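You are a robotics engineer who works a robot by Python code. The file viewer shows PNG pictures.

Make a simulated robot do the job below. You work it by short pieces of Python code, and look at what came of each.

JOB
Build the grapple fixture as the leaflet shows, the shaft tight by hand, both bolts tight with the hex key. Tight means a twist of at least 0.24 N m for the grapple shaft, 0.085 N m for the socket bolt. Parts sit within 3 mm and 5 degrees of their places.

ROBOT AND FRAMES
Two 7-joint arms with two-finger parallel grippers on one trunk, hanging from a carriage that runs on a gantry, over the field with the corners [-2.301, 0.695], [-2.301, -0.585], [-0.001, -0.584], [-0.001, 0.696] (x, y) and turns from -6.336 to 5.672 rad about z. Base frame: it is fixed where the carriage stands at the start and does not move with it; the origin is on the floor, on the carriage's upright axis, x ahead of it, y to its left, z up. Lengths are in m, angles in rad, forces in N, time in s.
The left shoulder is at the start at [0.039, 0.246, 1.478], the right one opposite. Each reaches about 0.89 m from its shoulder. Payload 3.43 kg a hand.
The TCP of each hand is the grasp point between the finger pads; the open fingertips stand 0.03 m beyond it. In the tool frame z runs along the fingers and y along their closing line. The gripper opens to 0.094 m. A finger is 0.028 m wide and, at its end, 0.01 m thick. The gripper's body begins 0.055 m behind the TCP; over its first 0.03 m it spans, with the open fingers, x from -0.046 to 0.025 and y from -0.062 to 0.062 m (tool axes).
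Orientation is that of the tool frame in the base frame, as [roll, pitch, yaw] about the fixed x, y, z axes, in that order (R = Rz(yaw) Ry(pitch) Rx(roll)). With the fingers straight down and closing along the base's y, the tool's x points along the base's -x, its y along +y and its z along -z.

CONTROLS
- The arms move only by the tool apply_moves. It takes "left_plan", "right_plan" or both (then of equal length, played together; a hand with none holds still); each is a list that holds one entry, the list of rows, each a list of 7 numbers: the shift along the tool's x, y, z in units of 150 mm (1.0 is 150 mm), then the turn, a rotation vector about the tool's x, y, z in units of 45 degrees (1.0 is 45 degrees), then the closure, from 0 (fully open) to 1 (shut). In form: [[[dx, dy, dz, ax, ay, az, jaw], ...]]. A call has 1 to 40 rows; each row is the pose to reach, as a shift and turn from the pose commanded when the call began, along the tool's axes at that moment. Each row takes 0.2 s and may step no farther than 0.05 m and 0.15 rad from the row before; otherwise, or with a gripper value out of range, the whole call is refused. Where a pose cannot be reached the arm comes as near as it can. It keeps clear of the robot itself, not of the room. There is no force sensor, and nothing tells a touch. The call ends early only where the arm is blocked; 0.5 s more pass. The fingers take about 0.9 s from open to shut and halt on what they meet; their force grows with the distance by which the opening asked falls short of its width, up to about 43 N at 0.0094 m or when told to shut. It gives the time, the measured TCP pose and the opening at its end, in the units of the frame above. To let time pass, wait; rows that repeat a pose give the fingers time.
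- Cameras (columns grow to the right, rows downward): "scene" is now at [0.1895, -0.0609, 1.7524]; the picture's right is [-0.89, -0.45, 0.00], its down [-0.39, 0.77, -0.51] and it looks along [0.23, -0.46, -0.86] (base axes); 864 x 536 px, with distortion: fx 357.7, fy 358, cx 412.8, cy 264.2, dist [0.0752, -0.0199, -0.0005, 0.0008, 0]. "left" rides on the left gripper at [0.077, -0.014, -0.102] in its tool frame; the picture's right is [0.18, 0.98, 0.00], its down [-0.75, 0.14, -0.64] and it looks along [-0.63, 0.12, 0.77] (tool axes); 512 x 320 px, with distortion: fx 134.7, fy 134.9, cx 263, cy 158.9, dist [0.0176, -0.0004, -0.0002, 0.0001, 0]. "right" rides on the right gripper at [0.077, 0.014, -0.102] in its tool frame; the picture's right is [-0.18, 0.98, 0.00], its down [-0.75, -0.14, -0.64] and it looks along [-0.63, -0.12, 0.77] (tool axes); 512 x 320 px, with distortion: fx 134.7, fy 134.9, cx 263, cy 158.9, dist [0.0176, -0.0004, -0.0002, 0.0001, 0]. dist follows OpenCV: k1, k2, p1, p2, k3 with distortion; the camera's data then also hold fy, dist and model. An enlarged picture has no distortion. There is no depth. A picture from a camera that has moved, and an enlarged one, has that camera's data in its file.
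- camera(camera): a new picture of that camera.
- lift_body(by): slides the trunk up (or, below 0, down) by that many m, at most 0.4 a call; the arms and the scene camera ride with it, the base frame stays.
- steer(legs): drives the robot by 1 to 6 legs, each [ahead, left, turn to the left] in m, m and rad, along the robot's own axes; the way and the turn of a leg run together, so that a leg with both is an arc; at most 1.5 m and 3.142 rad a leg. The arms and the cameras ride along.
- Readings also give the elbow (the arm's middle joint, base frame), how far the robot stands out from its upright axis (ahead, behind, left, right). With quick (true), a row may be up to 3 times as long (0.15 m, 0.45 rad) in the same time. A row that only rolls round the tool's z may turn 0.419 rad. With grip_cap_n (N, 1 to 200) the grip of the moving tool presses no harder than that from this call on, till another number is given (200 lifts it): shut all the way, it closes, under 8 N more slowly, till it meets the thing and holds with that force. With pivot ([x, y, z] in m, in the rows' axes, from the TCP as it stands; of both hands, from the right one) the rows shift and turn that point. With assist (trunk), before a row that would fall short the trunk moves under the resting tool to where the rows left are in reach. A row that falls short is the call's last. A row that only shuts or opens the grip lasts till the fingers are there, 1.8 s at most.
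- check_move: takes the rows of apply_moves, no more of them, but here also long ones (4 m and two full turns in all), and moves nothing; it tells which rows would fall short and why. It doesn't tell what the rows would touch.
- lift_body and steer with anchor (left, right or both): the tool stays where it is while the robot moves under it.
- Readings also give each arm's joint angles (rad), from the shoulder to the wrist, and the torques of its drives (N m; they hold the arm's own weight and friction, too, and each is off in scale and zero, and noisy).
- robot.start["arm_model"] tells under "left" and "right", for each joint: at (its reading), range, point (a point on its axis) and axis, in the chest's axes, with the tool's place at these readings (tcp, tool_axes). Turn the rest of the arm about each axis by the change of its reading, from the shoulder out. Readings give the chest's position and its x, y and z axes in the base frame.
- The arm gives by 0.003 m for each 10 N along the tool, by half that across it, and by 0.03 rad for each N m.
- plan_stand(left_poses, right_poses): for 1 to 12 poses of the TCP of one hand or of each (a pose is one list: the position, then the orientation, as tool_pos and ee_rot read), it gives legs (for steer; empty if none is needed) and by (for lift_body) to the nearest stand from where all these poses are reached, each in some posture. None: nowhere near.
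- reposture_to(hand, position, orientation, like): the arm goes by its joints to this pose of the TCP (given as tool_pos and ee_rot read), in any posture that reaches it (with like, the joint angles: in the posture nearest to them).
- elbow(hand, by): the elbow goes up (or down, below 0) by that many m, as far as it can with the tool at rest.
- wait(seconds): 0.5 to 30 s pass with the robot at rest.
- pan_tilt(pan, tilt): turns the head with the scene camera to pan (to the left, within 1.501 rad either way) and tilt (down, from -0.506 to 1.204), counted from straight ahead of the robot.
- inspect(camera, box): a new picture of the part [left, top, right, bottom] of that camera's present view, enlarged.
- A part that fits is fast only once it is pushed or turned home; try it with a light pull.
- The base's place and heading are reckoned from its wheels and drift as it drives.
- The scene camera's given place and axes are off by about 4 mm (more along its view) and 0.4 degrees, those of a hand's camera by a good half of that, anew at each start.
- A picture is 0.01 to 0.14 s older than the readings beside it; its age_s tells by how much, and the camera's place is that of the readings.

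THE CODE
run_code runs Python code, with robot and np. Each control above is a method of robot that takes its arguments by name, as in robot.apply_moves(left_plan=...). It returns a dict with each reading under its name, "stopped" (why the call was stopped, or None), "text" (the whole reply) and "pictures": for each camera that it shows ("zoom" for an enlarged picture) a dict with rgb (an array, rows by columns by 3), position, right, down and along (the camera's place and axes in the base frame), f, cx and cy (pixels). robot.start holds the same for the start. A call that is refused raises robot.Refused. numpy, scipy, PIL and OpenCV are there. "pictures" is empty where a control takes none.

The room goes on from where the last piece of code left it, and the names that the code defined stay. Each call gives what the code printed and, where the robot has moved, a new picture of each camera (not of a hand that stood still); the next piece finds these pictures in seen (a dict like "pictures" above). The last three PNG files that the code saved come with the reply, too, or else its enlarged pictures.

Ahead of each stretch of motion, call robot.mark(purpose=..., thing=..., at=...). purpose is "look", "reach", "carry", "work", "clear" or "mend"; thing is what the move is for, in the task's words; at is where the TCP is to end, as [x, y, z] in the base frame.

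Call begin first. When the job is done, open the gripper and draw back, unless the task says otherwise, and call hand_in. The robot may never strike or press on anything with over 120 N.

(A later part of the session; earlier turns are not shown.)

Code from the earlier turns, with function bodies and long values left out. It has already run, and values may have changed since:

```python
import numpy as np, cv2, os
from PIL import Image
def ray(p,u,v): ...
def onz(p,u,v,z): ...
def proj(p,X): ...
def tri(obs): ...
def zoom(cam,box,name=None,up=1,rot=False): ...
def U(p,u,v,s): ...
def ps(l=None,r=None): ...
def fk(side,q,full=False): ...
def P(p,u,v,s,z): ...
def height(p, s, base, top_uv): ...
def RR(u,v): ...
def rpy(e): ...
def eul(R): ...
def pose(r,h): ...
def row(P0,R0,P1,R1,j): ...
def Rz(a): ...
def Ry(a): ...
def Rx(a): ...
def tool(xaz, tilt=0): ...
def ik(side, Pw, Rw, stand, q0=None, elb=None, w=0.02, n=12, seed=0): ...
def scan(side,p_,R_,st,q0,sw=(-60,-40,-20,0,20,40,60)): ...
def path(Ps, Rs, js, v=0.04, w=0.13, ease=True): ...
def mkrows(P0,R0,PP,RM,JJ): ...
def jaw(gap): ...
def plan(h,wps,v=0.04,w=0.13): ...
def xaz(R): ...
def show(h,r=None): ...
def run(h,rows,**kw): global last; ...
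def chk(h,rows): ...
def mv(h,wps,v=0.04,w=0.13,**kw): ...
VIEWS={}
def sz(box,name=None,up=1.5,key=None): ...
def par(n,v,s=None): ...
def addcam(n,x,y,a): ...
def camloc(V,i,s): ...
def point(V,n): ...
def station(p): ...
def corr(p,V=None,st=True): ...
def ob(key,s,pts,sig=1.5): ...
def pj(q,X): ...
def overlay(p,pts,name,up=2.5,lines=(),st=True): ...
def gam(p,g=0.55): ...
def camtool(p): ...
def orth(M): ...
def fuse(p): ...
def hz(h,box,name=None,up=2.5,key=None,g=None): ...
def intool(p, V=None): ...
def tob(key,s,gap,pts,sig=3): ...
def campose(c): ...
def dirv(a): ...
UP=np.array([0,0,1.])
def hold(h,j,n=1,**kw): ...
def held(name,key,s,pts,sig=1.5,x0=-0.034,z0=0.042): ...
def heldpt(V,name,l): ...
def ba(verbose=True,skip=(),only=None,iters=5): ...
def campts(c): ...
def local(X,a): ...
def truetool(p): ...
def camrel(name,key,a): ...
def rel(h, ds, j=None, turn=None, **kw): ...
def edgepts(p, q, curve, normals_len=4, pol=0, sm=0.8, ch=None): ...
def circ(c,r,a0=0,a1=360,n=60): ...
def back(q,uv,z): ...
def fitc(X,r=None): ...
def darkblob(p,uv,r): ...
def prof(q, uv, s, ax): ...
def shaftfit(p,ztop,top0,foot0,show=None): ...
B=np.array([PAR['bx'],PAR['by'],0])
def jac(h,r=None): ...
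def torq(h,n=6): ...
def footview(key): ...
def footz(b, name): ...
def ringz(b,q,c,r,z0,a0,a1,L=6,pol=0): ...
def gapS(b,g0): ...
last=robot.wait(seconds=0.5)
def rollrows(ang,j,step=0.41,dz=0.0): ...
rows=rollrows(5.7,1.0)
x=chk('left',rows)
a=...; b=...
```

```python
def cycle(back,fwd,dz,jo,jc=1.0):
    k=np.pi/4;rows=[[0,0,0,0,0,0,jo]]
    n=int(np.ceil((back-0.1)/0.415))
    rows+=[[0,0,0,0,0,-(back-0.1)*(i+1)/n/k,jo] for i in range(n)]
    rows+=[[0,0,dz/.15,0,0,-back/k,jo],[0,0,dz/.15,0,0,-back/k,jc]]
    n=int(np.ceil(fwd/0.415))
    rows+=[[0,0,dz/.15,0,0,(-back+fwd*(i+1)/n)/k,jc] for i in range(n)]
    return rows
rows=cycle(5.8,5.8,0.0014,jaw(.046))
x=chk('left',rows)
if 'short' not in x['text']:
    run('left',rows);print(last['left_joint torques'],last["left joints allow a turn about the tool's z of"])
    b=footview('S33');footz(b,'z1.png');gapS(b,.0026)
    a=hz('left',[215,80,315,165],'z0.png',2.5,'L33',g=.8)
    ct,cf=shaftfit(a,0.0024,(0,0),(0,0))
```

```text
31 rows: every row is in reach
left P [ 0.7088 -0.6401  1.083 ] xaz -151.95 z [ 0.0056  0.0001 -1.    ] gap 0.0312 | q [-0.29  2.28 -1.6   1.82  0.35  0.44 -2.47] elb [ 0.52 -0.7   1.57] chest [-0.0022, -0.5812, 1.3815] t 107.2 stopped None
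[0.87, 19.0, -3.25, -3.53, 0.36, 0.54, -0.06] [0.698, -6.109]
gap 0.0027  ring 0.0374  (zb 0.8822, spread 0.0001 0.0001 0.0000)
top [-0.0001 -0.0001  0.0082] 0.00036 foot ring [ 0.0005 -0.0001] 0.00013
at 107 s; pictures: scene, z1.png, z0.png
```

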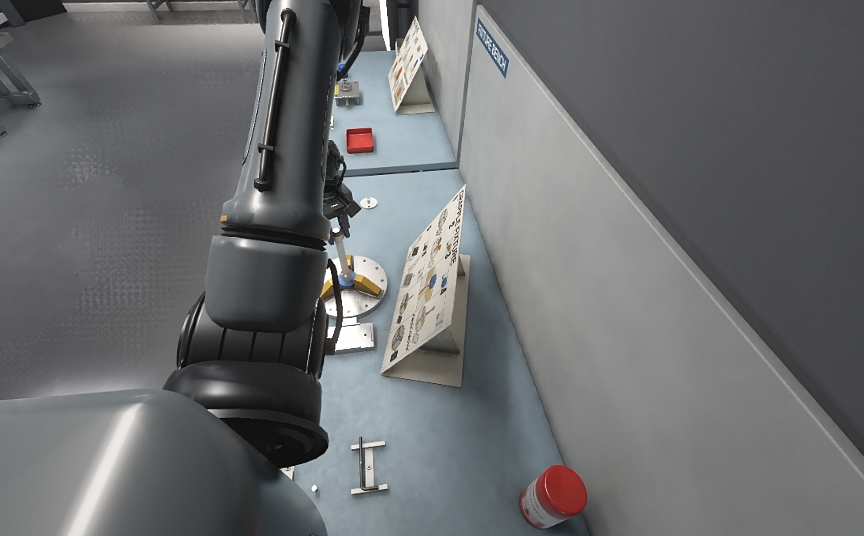

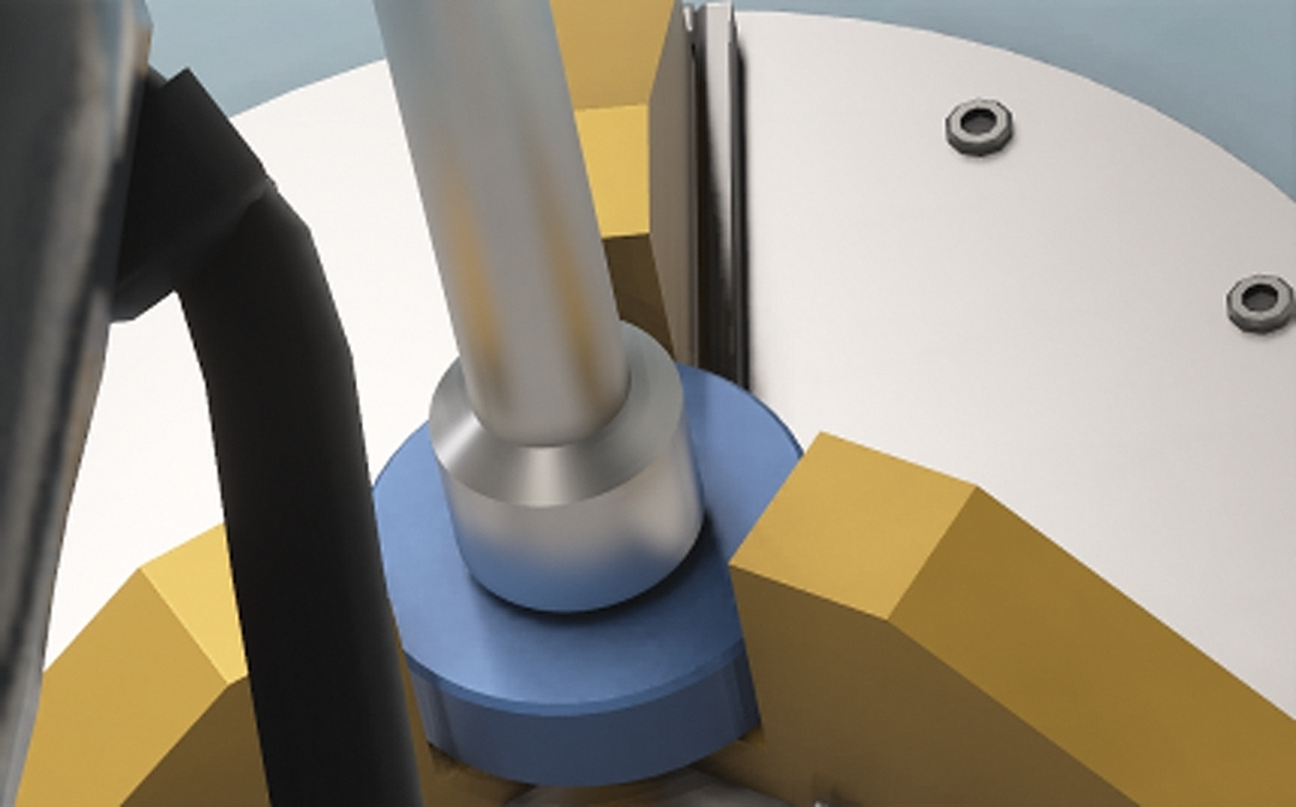

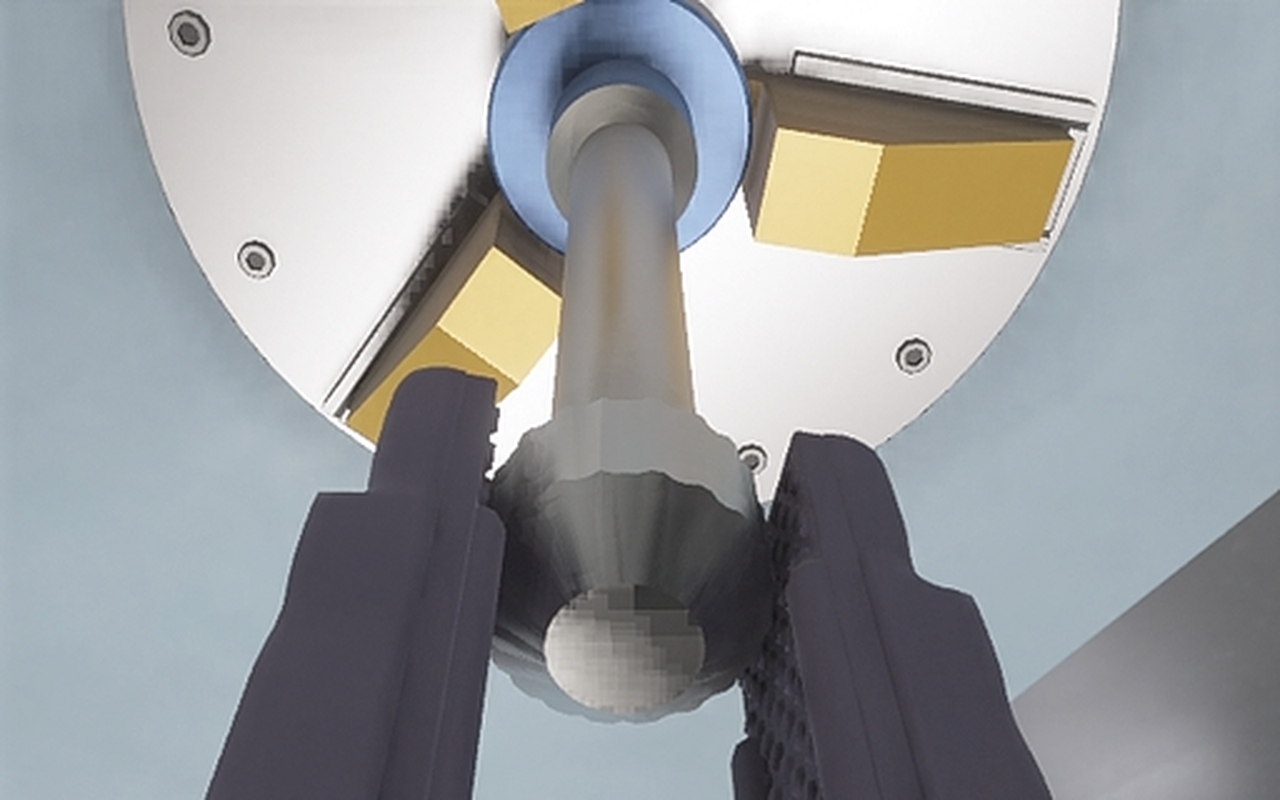

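```python
rows=cycle(5.8,5.8,0.0014,jaw(.046))
run('left',rows,grip_cap_n=17);print(last['left_joint torques'],last["left joints allow a turn about the tool's z of"])
b=footview('S34');footz(b,'z1.png');gapS(b,.0013)
a=hz('left',[215,80,315,165],'z0.png',2.5,'L34',g=.8)
```

```text
left P [ 0.7074 -0.6395  1.0811] xaz -151.83 z [ 0.0035 -0.0022 -1.    ] gap 0.0313 | q [-0.3   2.27 -1.6   1.81  0.36  0.44 -2.46] elb [ 0.52 -0.7   1.57] chest [-0.0022, -0.5812, 1.3815] t 115.6 stopped None
[1.03, 19.46, -2.8, -3.08, 0.22, 0.39, 0.09] [0.698, -6.109]
gap 0.0013  ring 0.0361  (zb 0.8823, spread 0.0001 0.0000 0.0000)
at 116 s; pictures: scene, z1.png, z0.png
```

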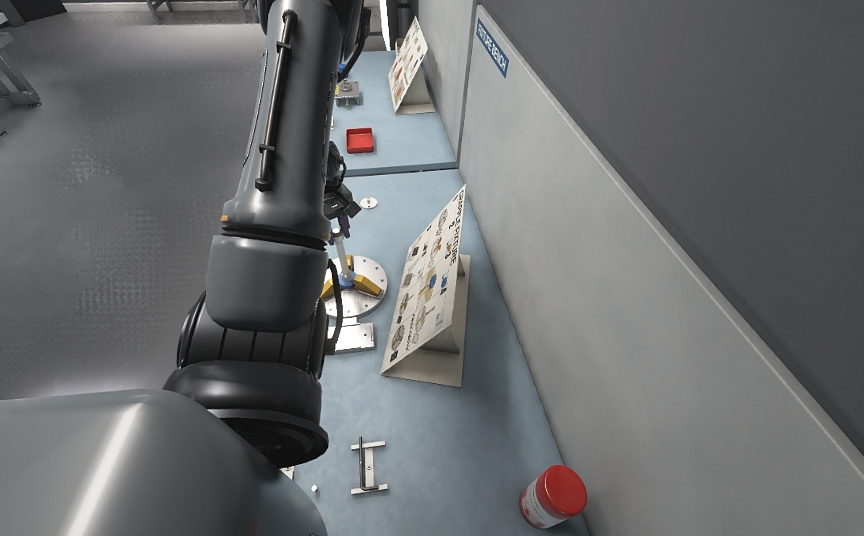

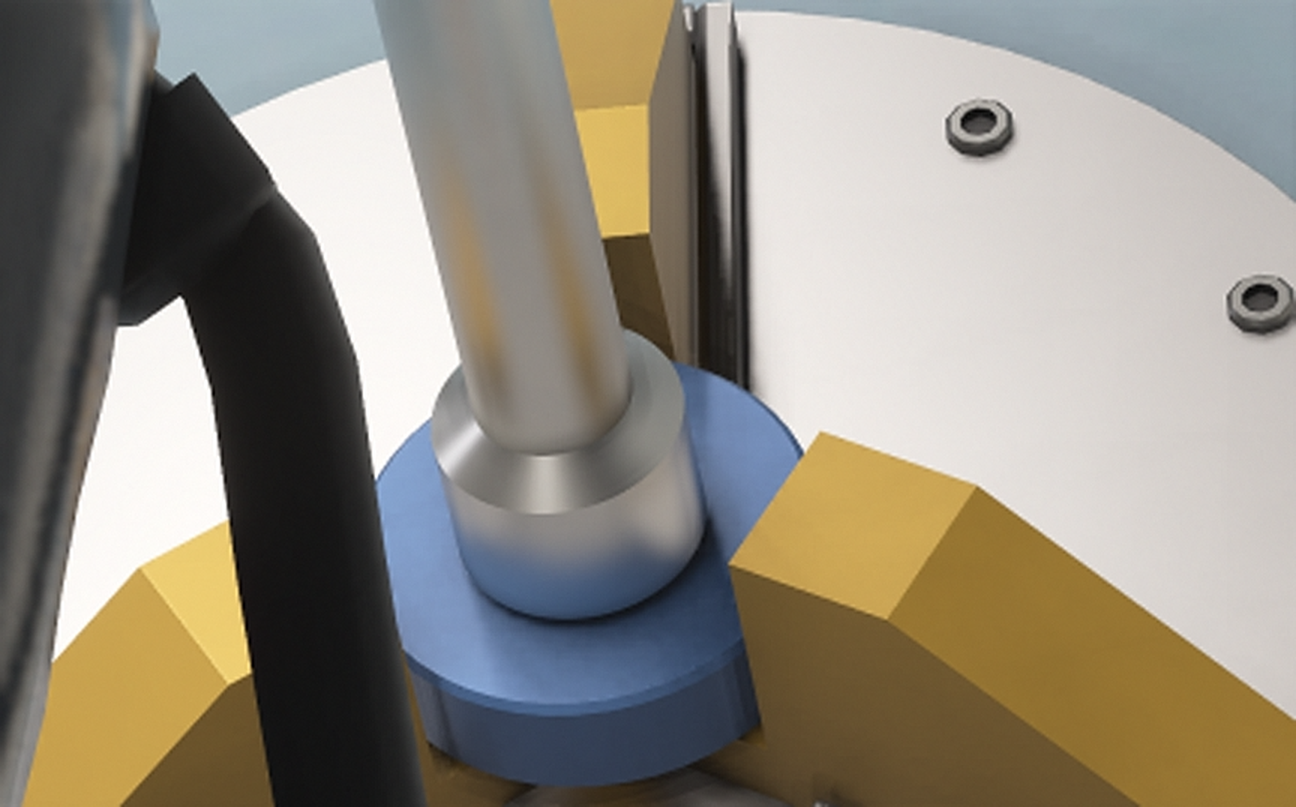

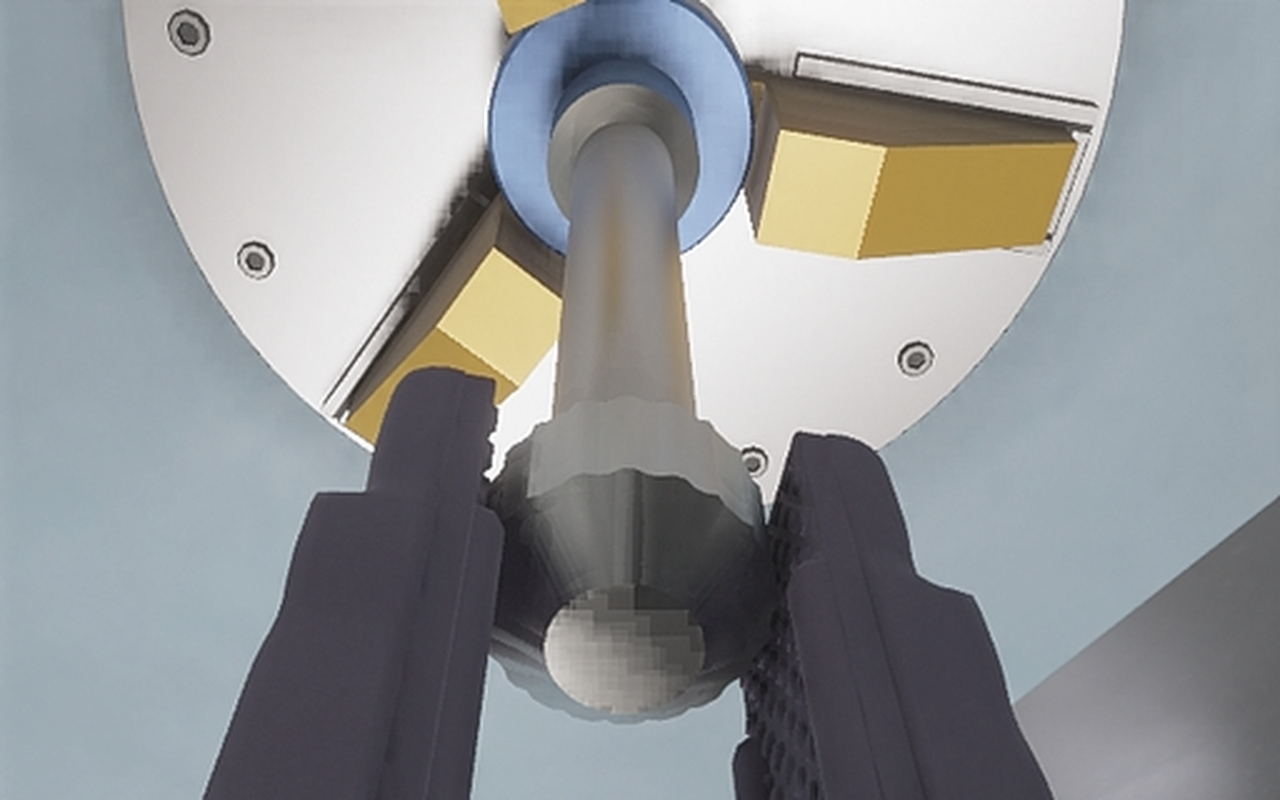

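```python
rows=cycle(5.8,4.5,0.0012,jaw(.046))
run('left',rows);print(last['left_joint torques'],last["left joints allow a turn about the tool's z of"])
b=footview('S35');footz(b,'z1.png');gapS(b,.0003)
a=hz('left',[215,80,315,165],'z0.png',2.5,'L35',g=.8)
```

```text
left P [ 0.7093 -0.6396  1.0808] xaz -77.52 z [ 0.0027 -0.0004 -1.    ] gap 0.0315 | q [-0.02  2.28 -1.62  1.82  0.07  0.46 -1.31] elb [ 0.52 -0.65  1.58] chest [-0.0019, -0.5811, 1.3812] t 123.4 stopped None
[-0.77, 19.41, -0.87, -1.77, 0.19, 0.77, -0.12] [2.094, -4.887]
gap -0.0005  ring 0.0350  (zb 0.8821, spread 0.0001 0.0007 0.0001)
at 123 s; pictures: scene, left, z1.png, z0.png
```

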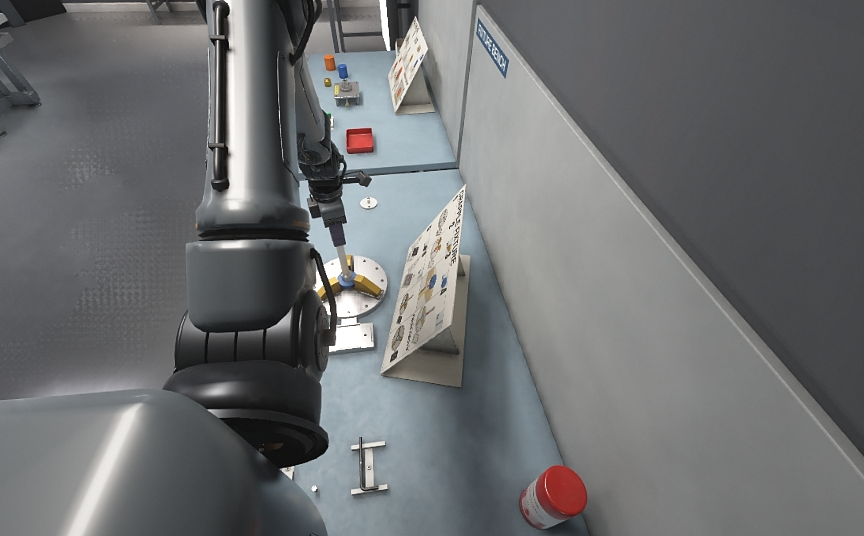

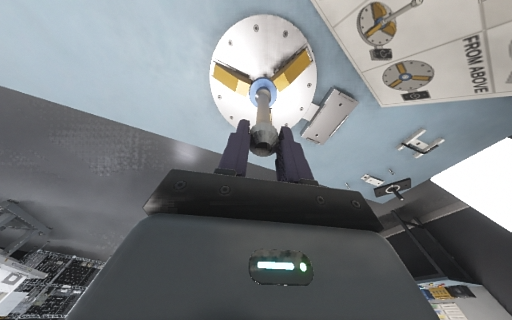

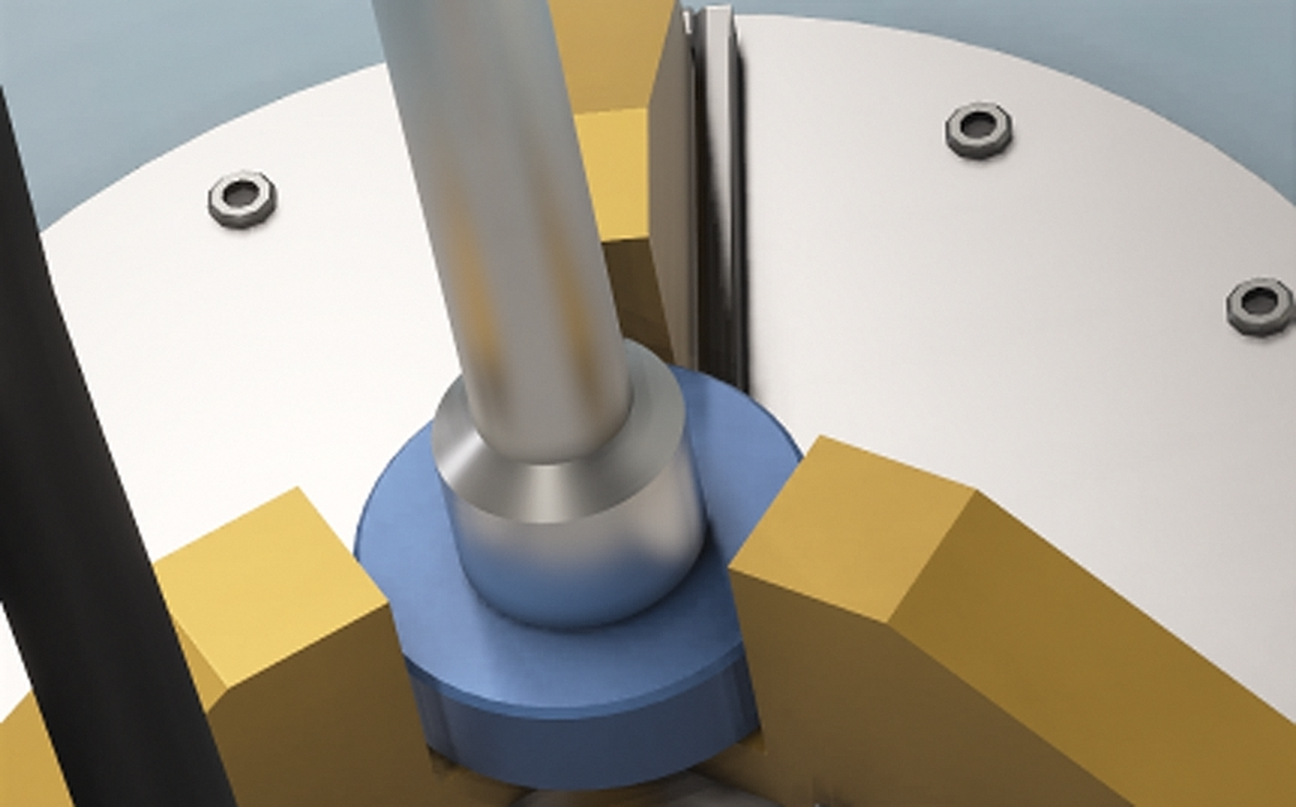

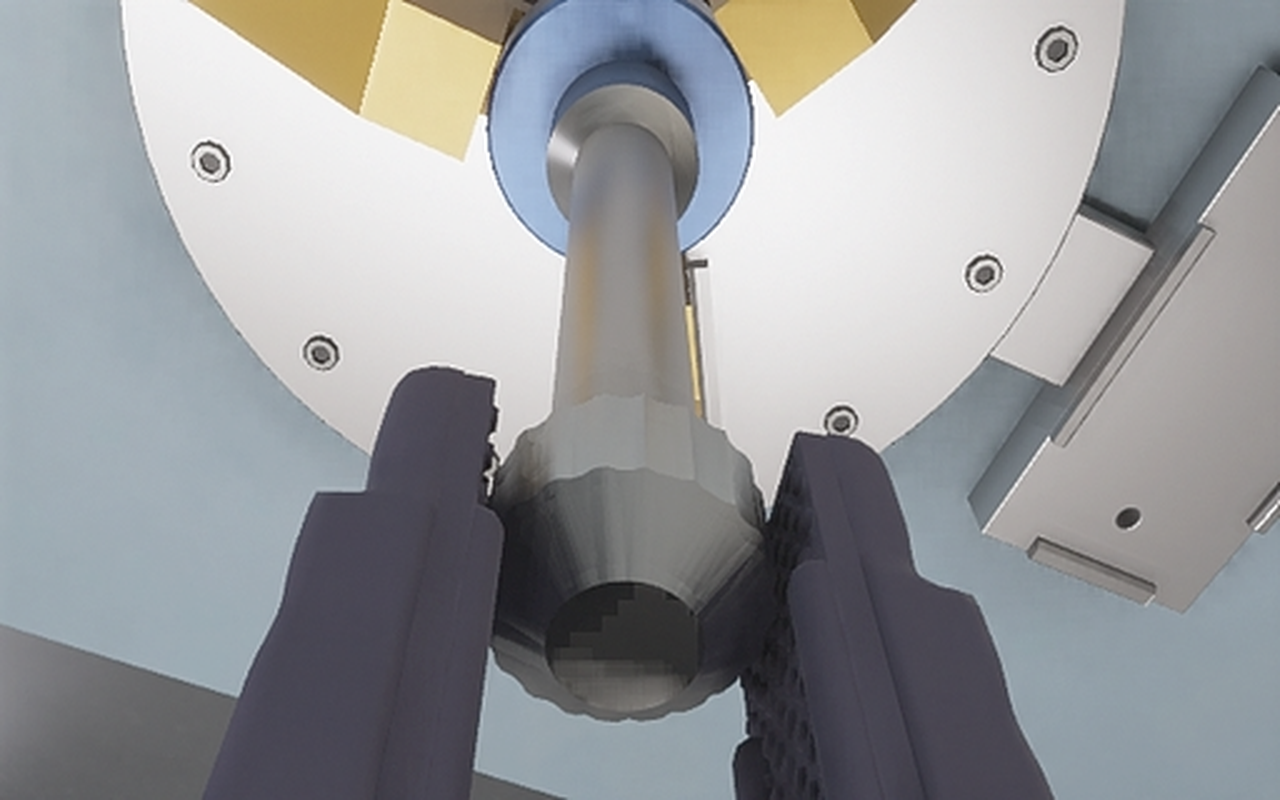

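```python
def tq(h,n=3):
    global last
    T=[last[h+'_joint torques']]
    for i in range(n):
        last=robot.wait(seconds=0.5);T.append(last[h+'_joint torques'])
    T=np.array(T);print('t7',T[:,6],'mean',T.mean(0).round(2));return T
run('left',rollrows(0.8,1.0));T=tq('left',2)
b=footview('S36');footz(b,'z1.png');gapS(b,.0003)
a=hz('left',[215,80,315,165],'z0.png',2.5,'L36',g=.8)
```

```text
left P [ 0.709  -0.6396  1.0807] xaz -123.30 z [ 0.0044  0.0019 -1.    ] gap 0.0315 | q [-0.2   2.28 -1.61  1.82  0.25  0.45 -2.02] elb [ 0.52 -0.68  1.57] chest [-0.0022, -0.5811, 1.3813] t 124.2 stopped None
t7 [ 0.08 -0.06 -0.01] mean [ 0.44 19.51 -1.77 -2.84  0.26  0.57  0.  ]
gap -0.0009  ring 0.0349  (zb 0.8822, spread 0.0001 0.0005 0.0001)
at 125 s; pictures: scene, left, z1.png, z0.png
```

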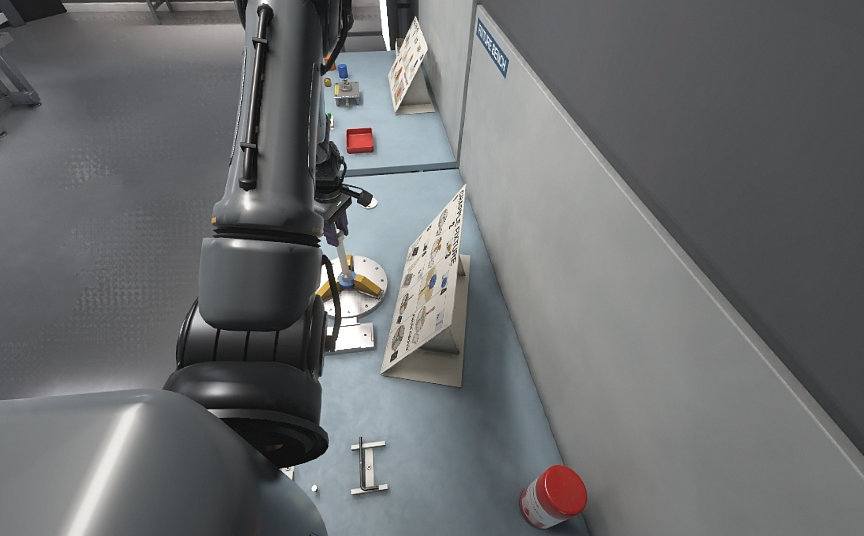

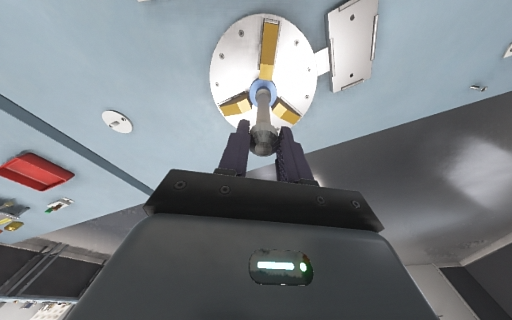

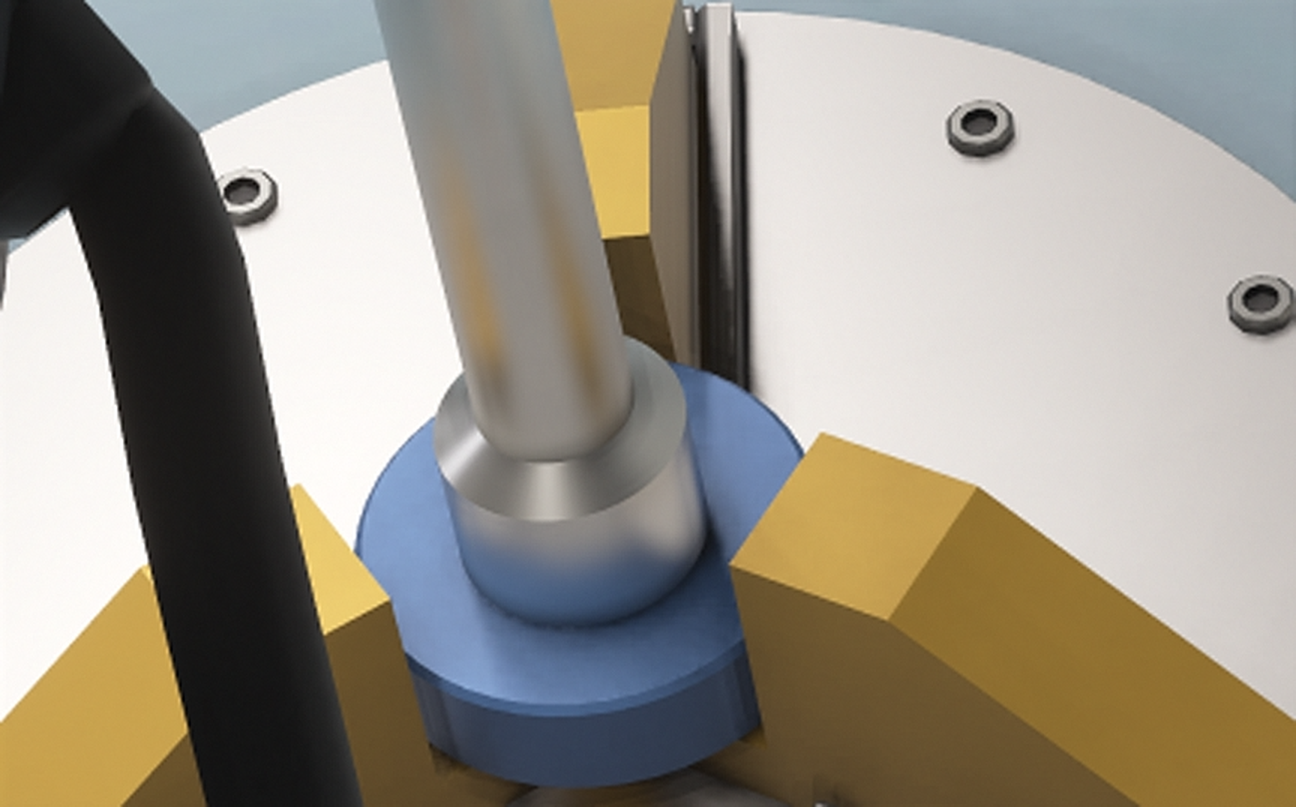

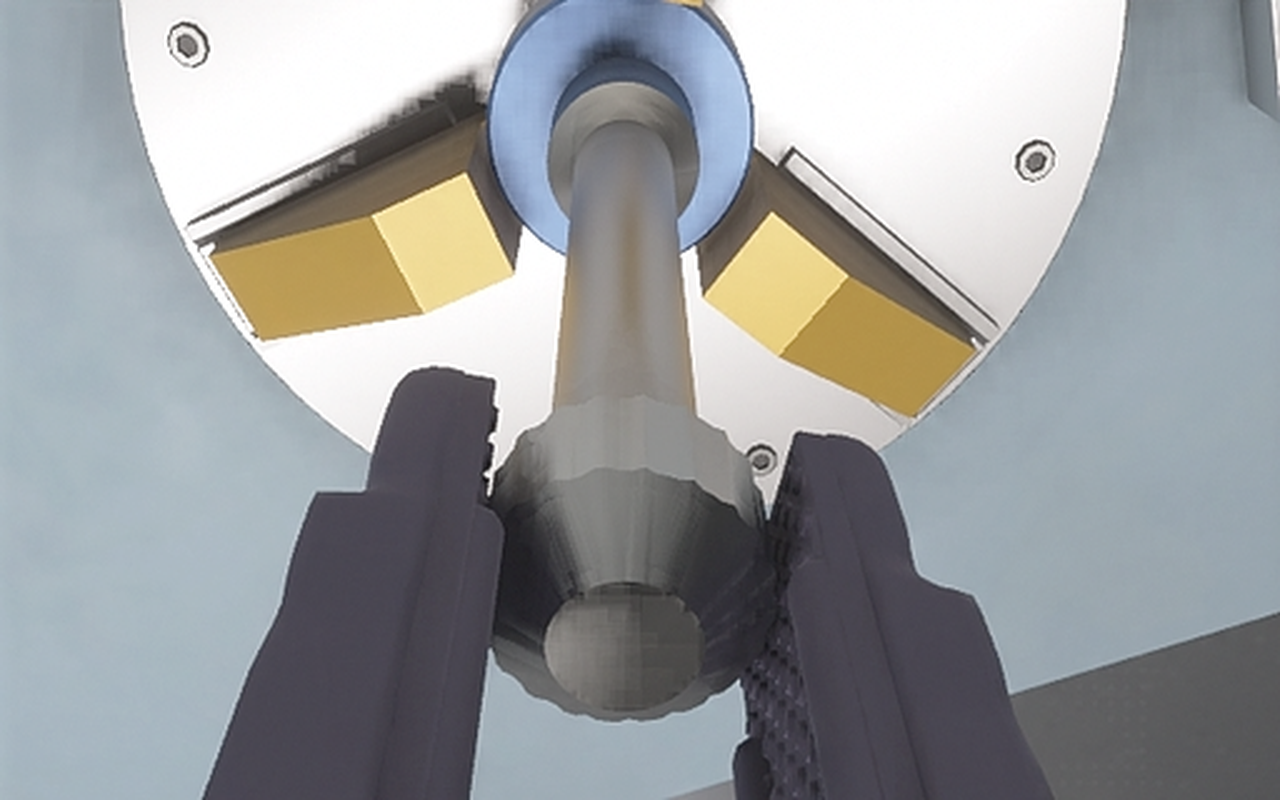

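```python
run('left',rollrows(0.8,1.0));print(last["left joints allow a turn about the tool's z of"]);T=tq('left',2)
b=footview('S37');gapS(b,.0003)
a=hz('left',[215,80,315,165],'z0.png',2.5,'L37',g=.8)
```

```text
left P [ 0.709  -0.6394  1.0806] xaz -168.85 z [-0.0001  0.0006 -1.    ] gap 0.0315 | q [-0.37  2.27 -1.6   1.8   0.43  0.43 -2.72] elb [ 0.52 -0.72  1.56] chest [-0.0031, -0.5805, 1.3804] t 126.7 stopped None
[0.349, -6.283]
t7 [ 0.08  0.02 -0.04] mean [ 1.44 19.98 -4.25 -3.64  0.19  0.48  0.02]
gap -0.0014  ring 0.0345  (zb 0.8823, spread 0.0001 0.0002 0.0001)
at 128 s; pictures: scene, left, z0.png
```

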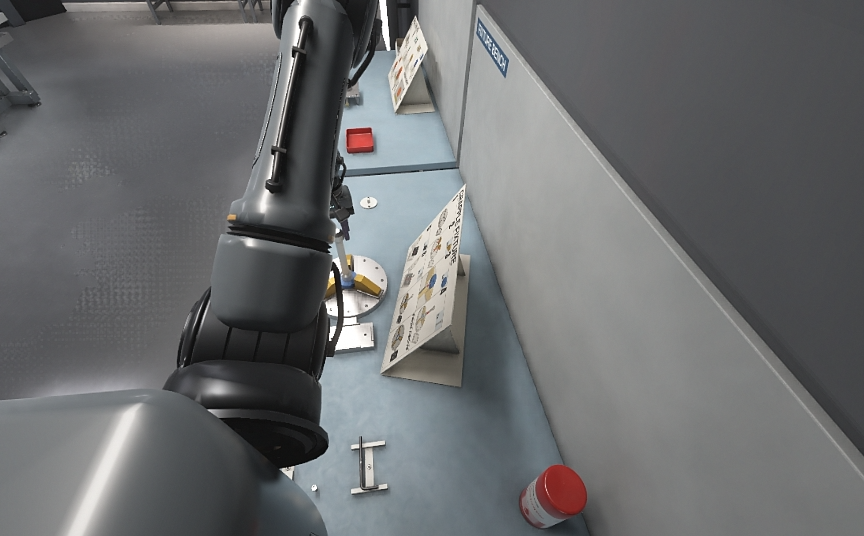

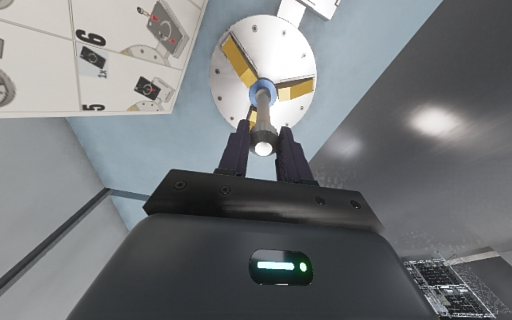

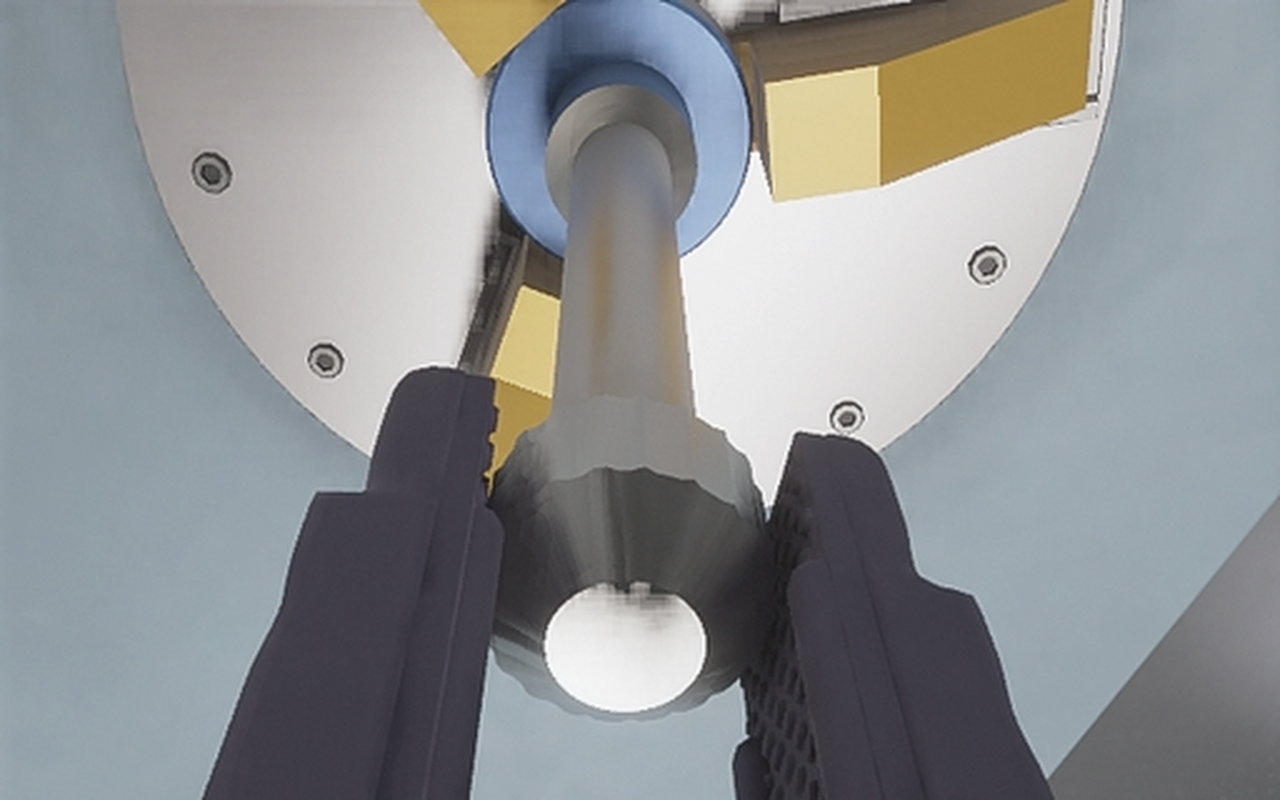

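```python
rows=cycle(4.5,0.8,0.0004,jaw(.046))
run('left',rows);T=tq('left',2)
b=footview('S38');gapS(b,.0003);footz(b,'z1.png')
a=hz('left',[215,80,315,165],'z0.png',2.5,'L38',g=.8)
```

```text
left P [ 0.7087 -0.6397  1.0812] xaz 42.86 z [ 0.0018  0.0025 -1.    ] gap 0.0308 | q [ 0.43  2.3  -1.65  1.81 -0.41  0.43  0.56] elb [ 0.52 -0.56  1.56] chest [-0.0029, -0.5806, 1.3805] t 133.7 stopped None
t7 [ 0.07 -0.04 -0.02] mean [-2.93 16.6   3.32 -3.22  0.09 -0.14  0.  ]
gap -0.0006  ring 0.0344  (zb 0.8822, spread 0.0001 0.0004 0.0000)
at 135 s; pictures: scene, left, z1.png, z0.png
```

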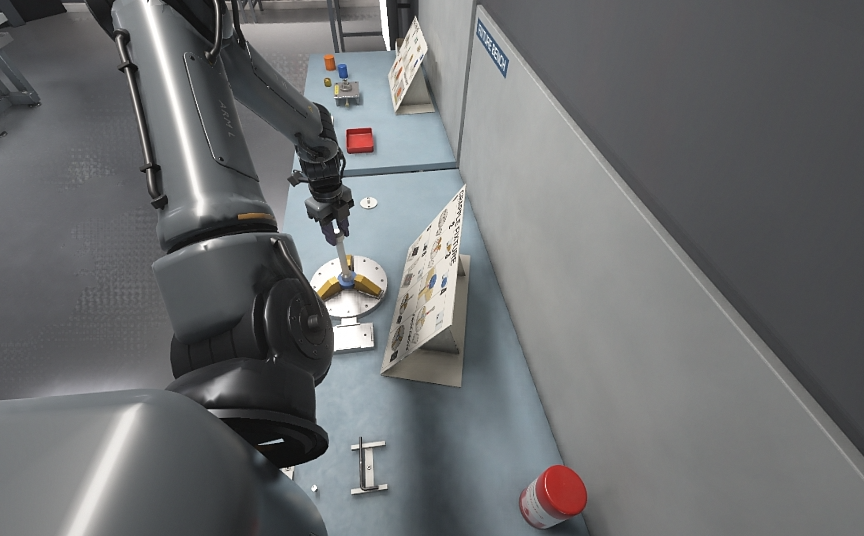

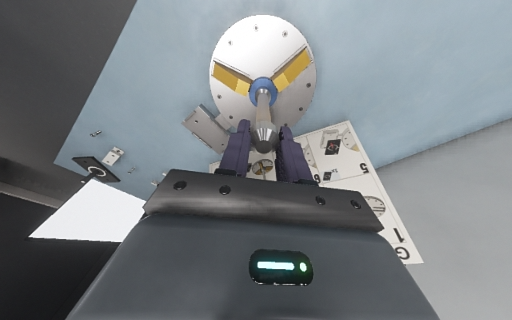

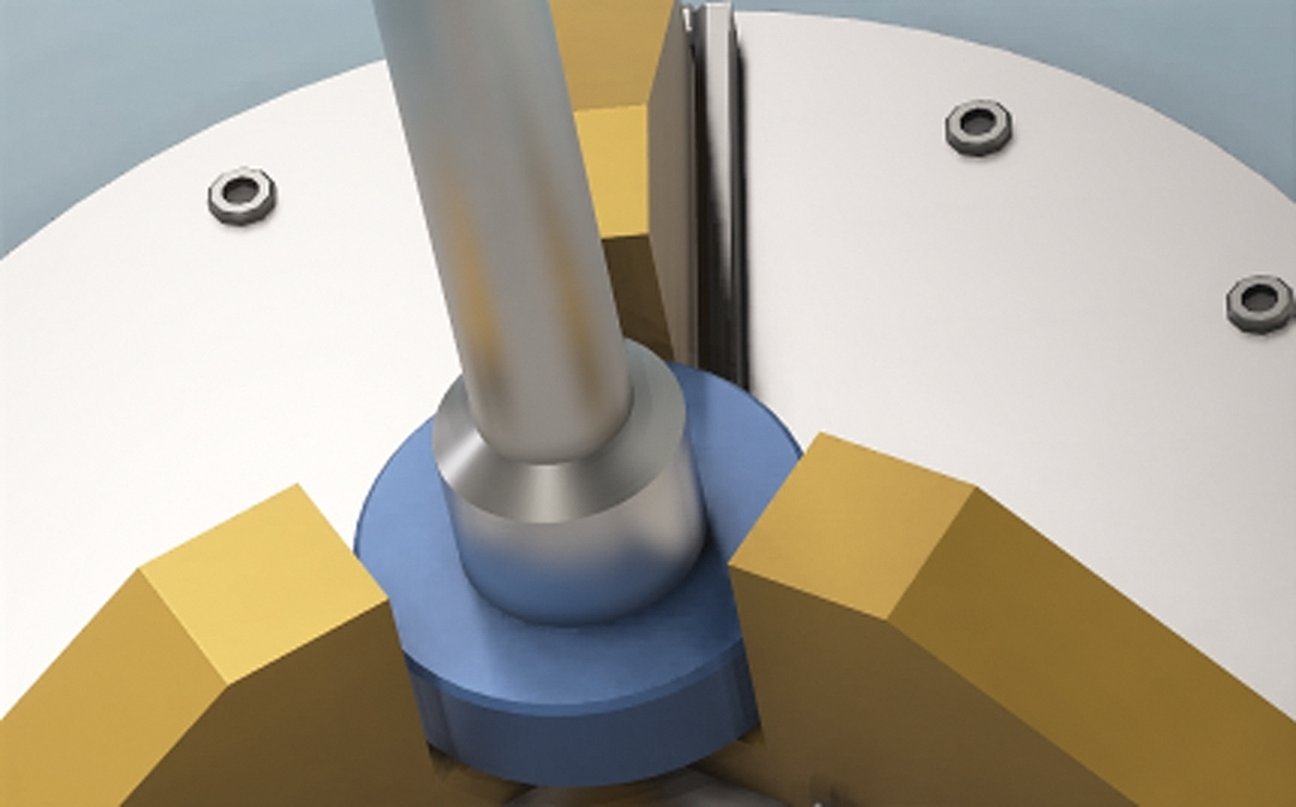

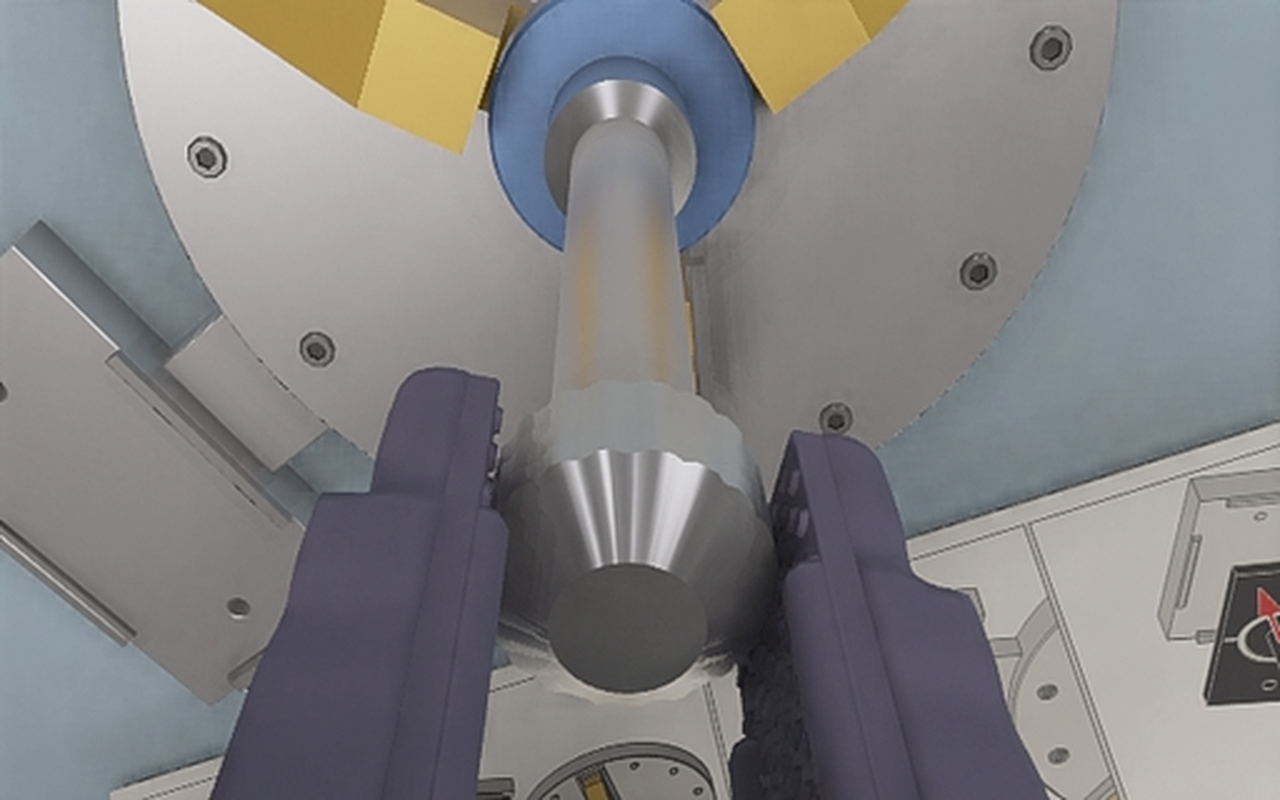

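```python
run('left',rollrows(1.2,1.0));T=tq('left',2)
b=footview('S39');gapS(b,-.0005)
a=hz('left',[215,80,315,165],'z0.png',2.5,'L39',g=.8)
```

```text
left P [ 0.7087 -0.6398  1.0815] xaz -25.44 z [ 0.0025  0.0006 -1.    ] gap 0.0309 | q [ 0.17  2.29 -1.64  1.82 -0.14  0.46 -0.5 ] elb [ 0.52 -0.61  1.58] chest [-0.0027, -0.5802, 1.3804] t 135.7 stopped None
t7 [-0.23 -0.28 -0.21] mean [-1.09 17.55  2.94 -3.28  0.93 -0.02 -0.24]
gap -0.0004  ring 0.0344  (zb 0.8822, spread 0.0001 0.0001 0.0001)
at 137 s; pictures: scene, left, z0.png
```

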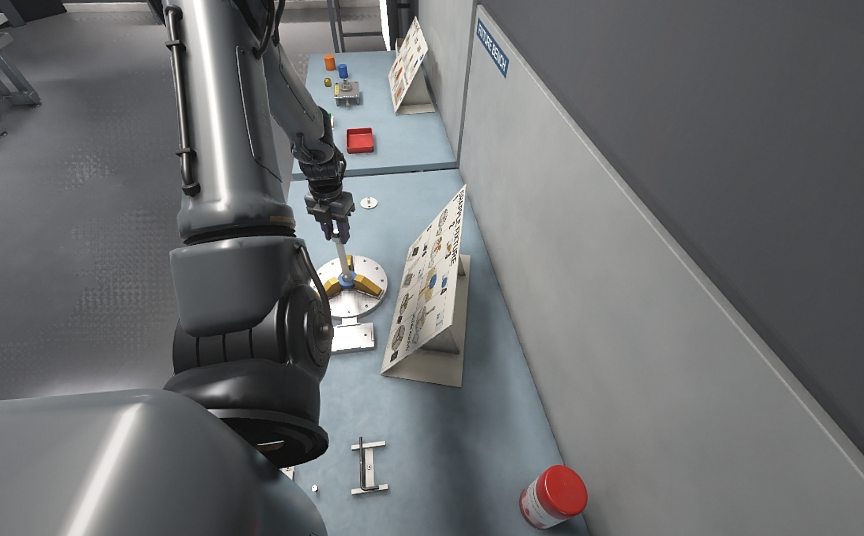

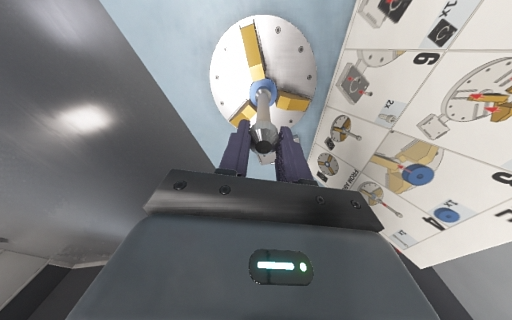

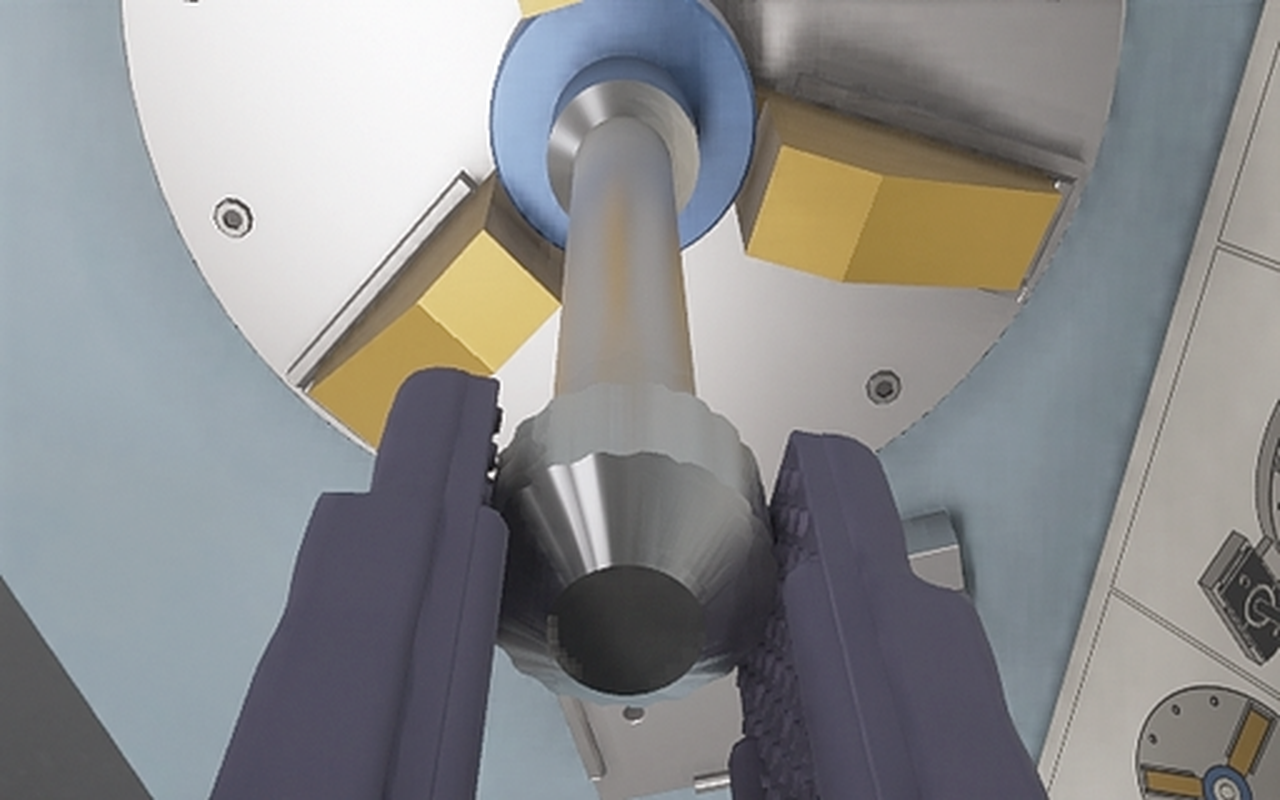

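```python
run('left',[[0,0,0,0,0,0,1.0]]+rollrows(0.2,1.0,0.1),grip_cap_n=30);T=tq('left',2)
a=hz('left',[215,80,315,165],'z0.png',2.5,'L40',g=.8)
im=np.vstack([gam(VIEWS[k],.7)['rgb'][145:215,185:325] for k in ('L38','L39','L40')]);Image.fromarray(im).resize((im.shape[1]*6,im.shape[0]*6),Image.LANCZOS).save('z1.png')
```

```text
left P [ 0.7088 -0.6397  1.0814] xaz -36.90 z [ 0.0038  0.0017 -1.    ] gap 0.0302 | q [ 0.13  2.29 -1.63  1.82 -0.09  0.46 -0.68] elb [ 0.52 -0.62  1.58] chest [-0.0029, -0.5806, 1.3804] t 137.7 stopped None
t7 [-0.43 -0.34 -0.23] mean [-1.56 17.78  1.35 -3.6   0.46 -0.07 -0.33]
at 139 s; pictures: scene, left, z0.png, z1.png
```

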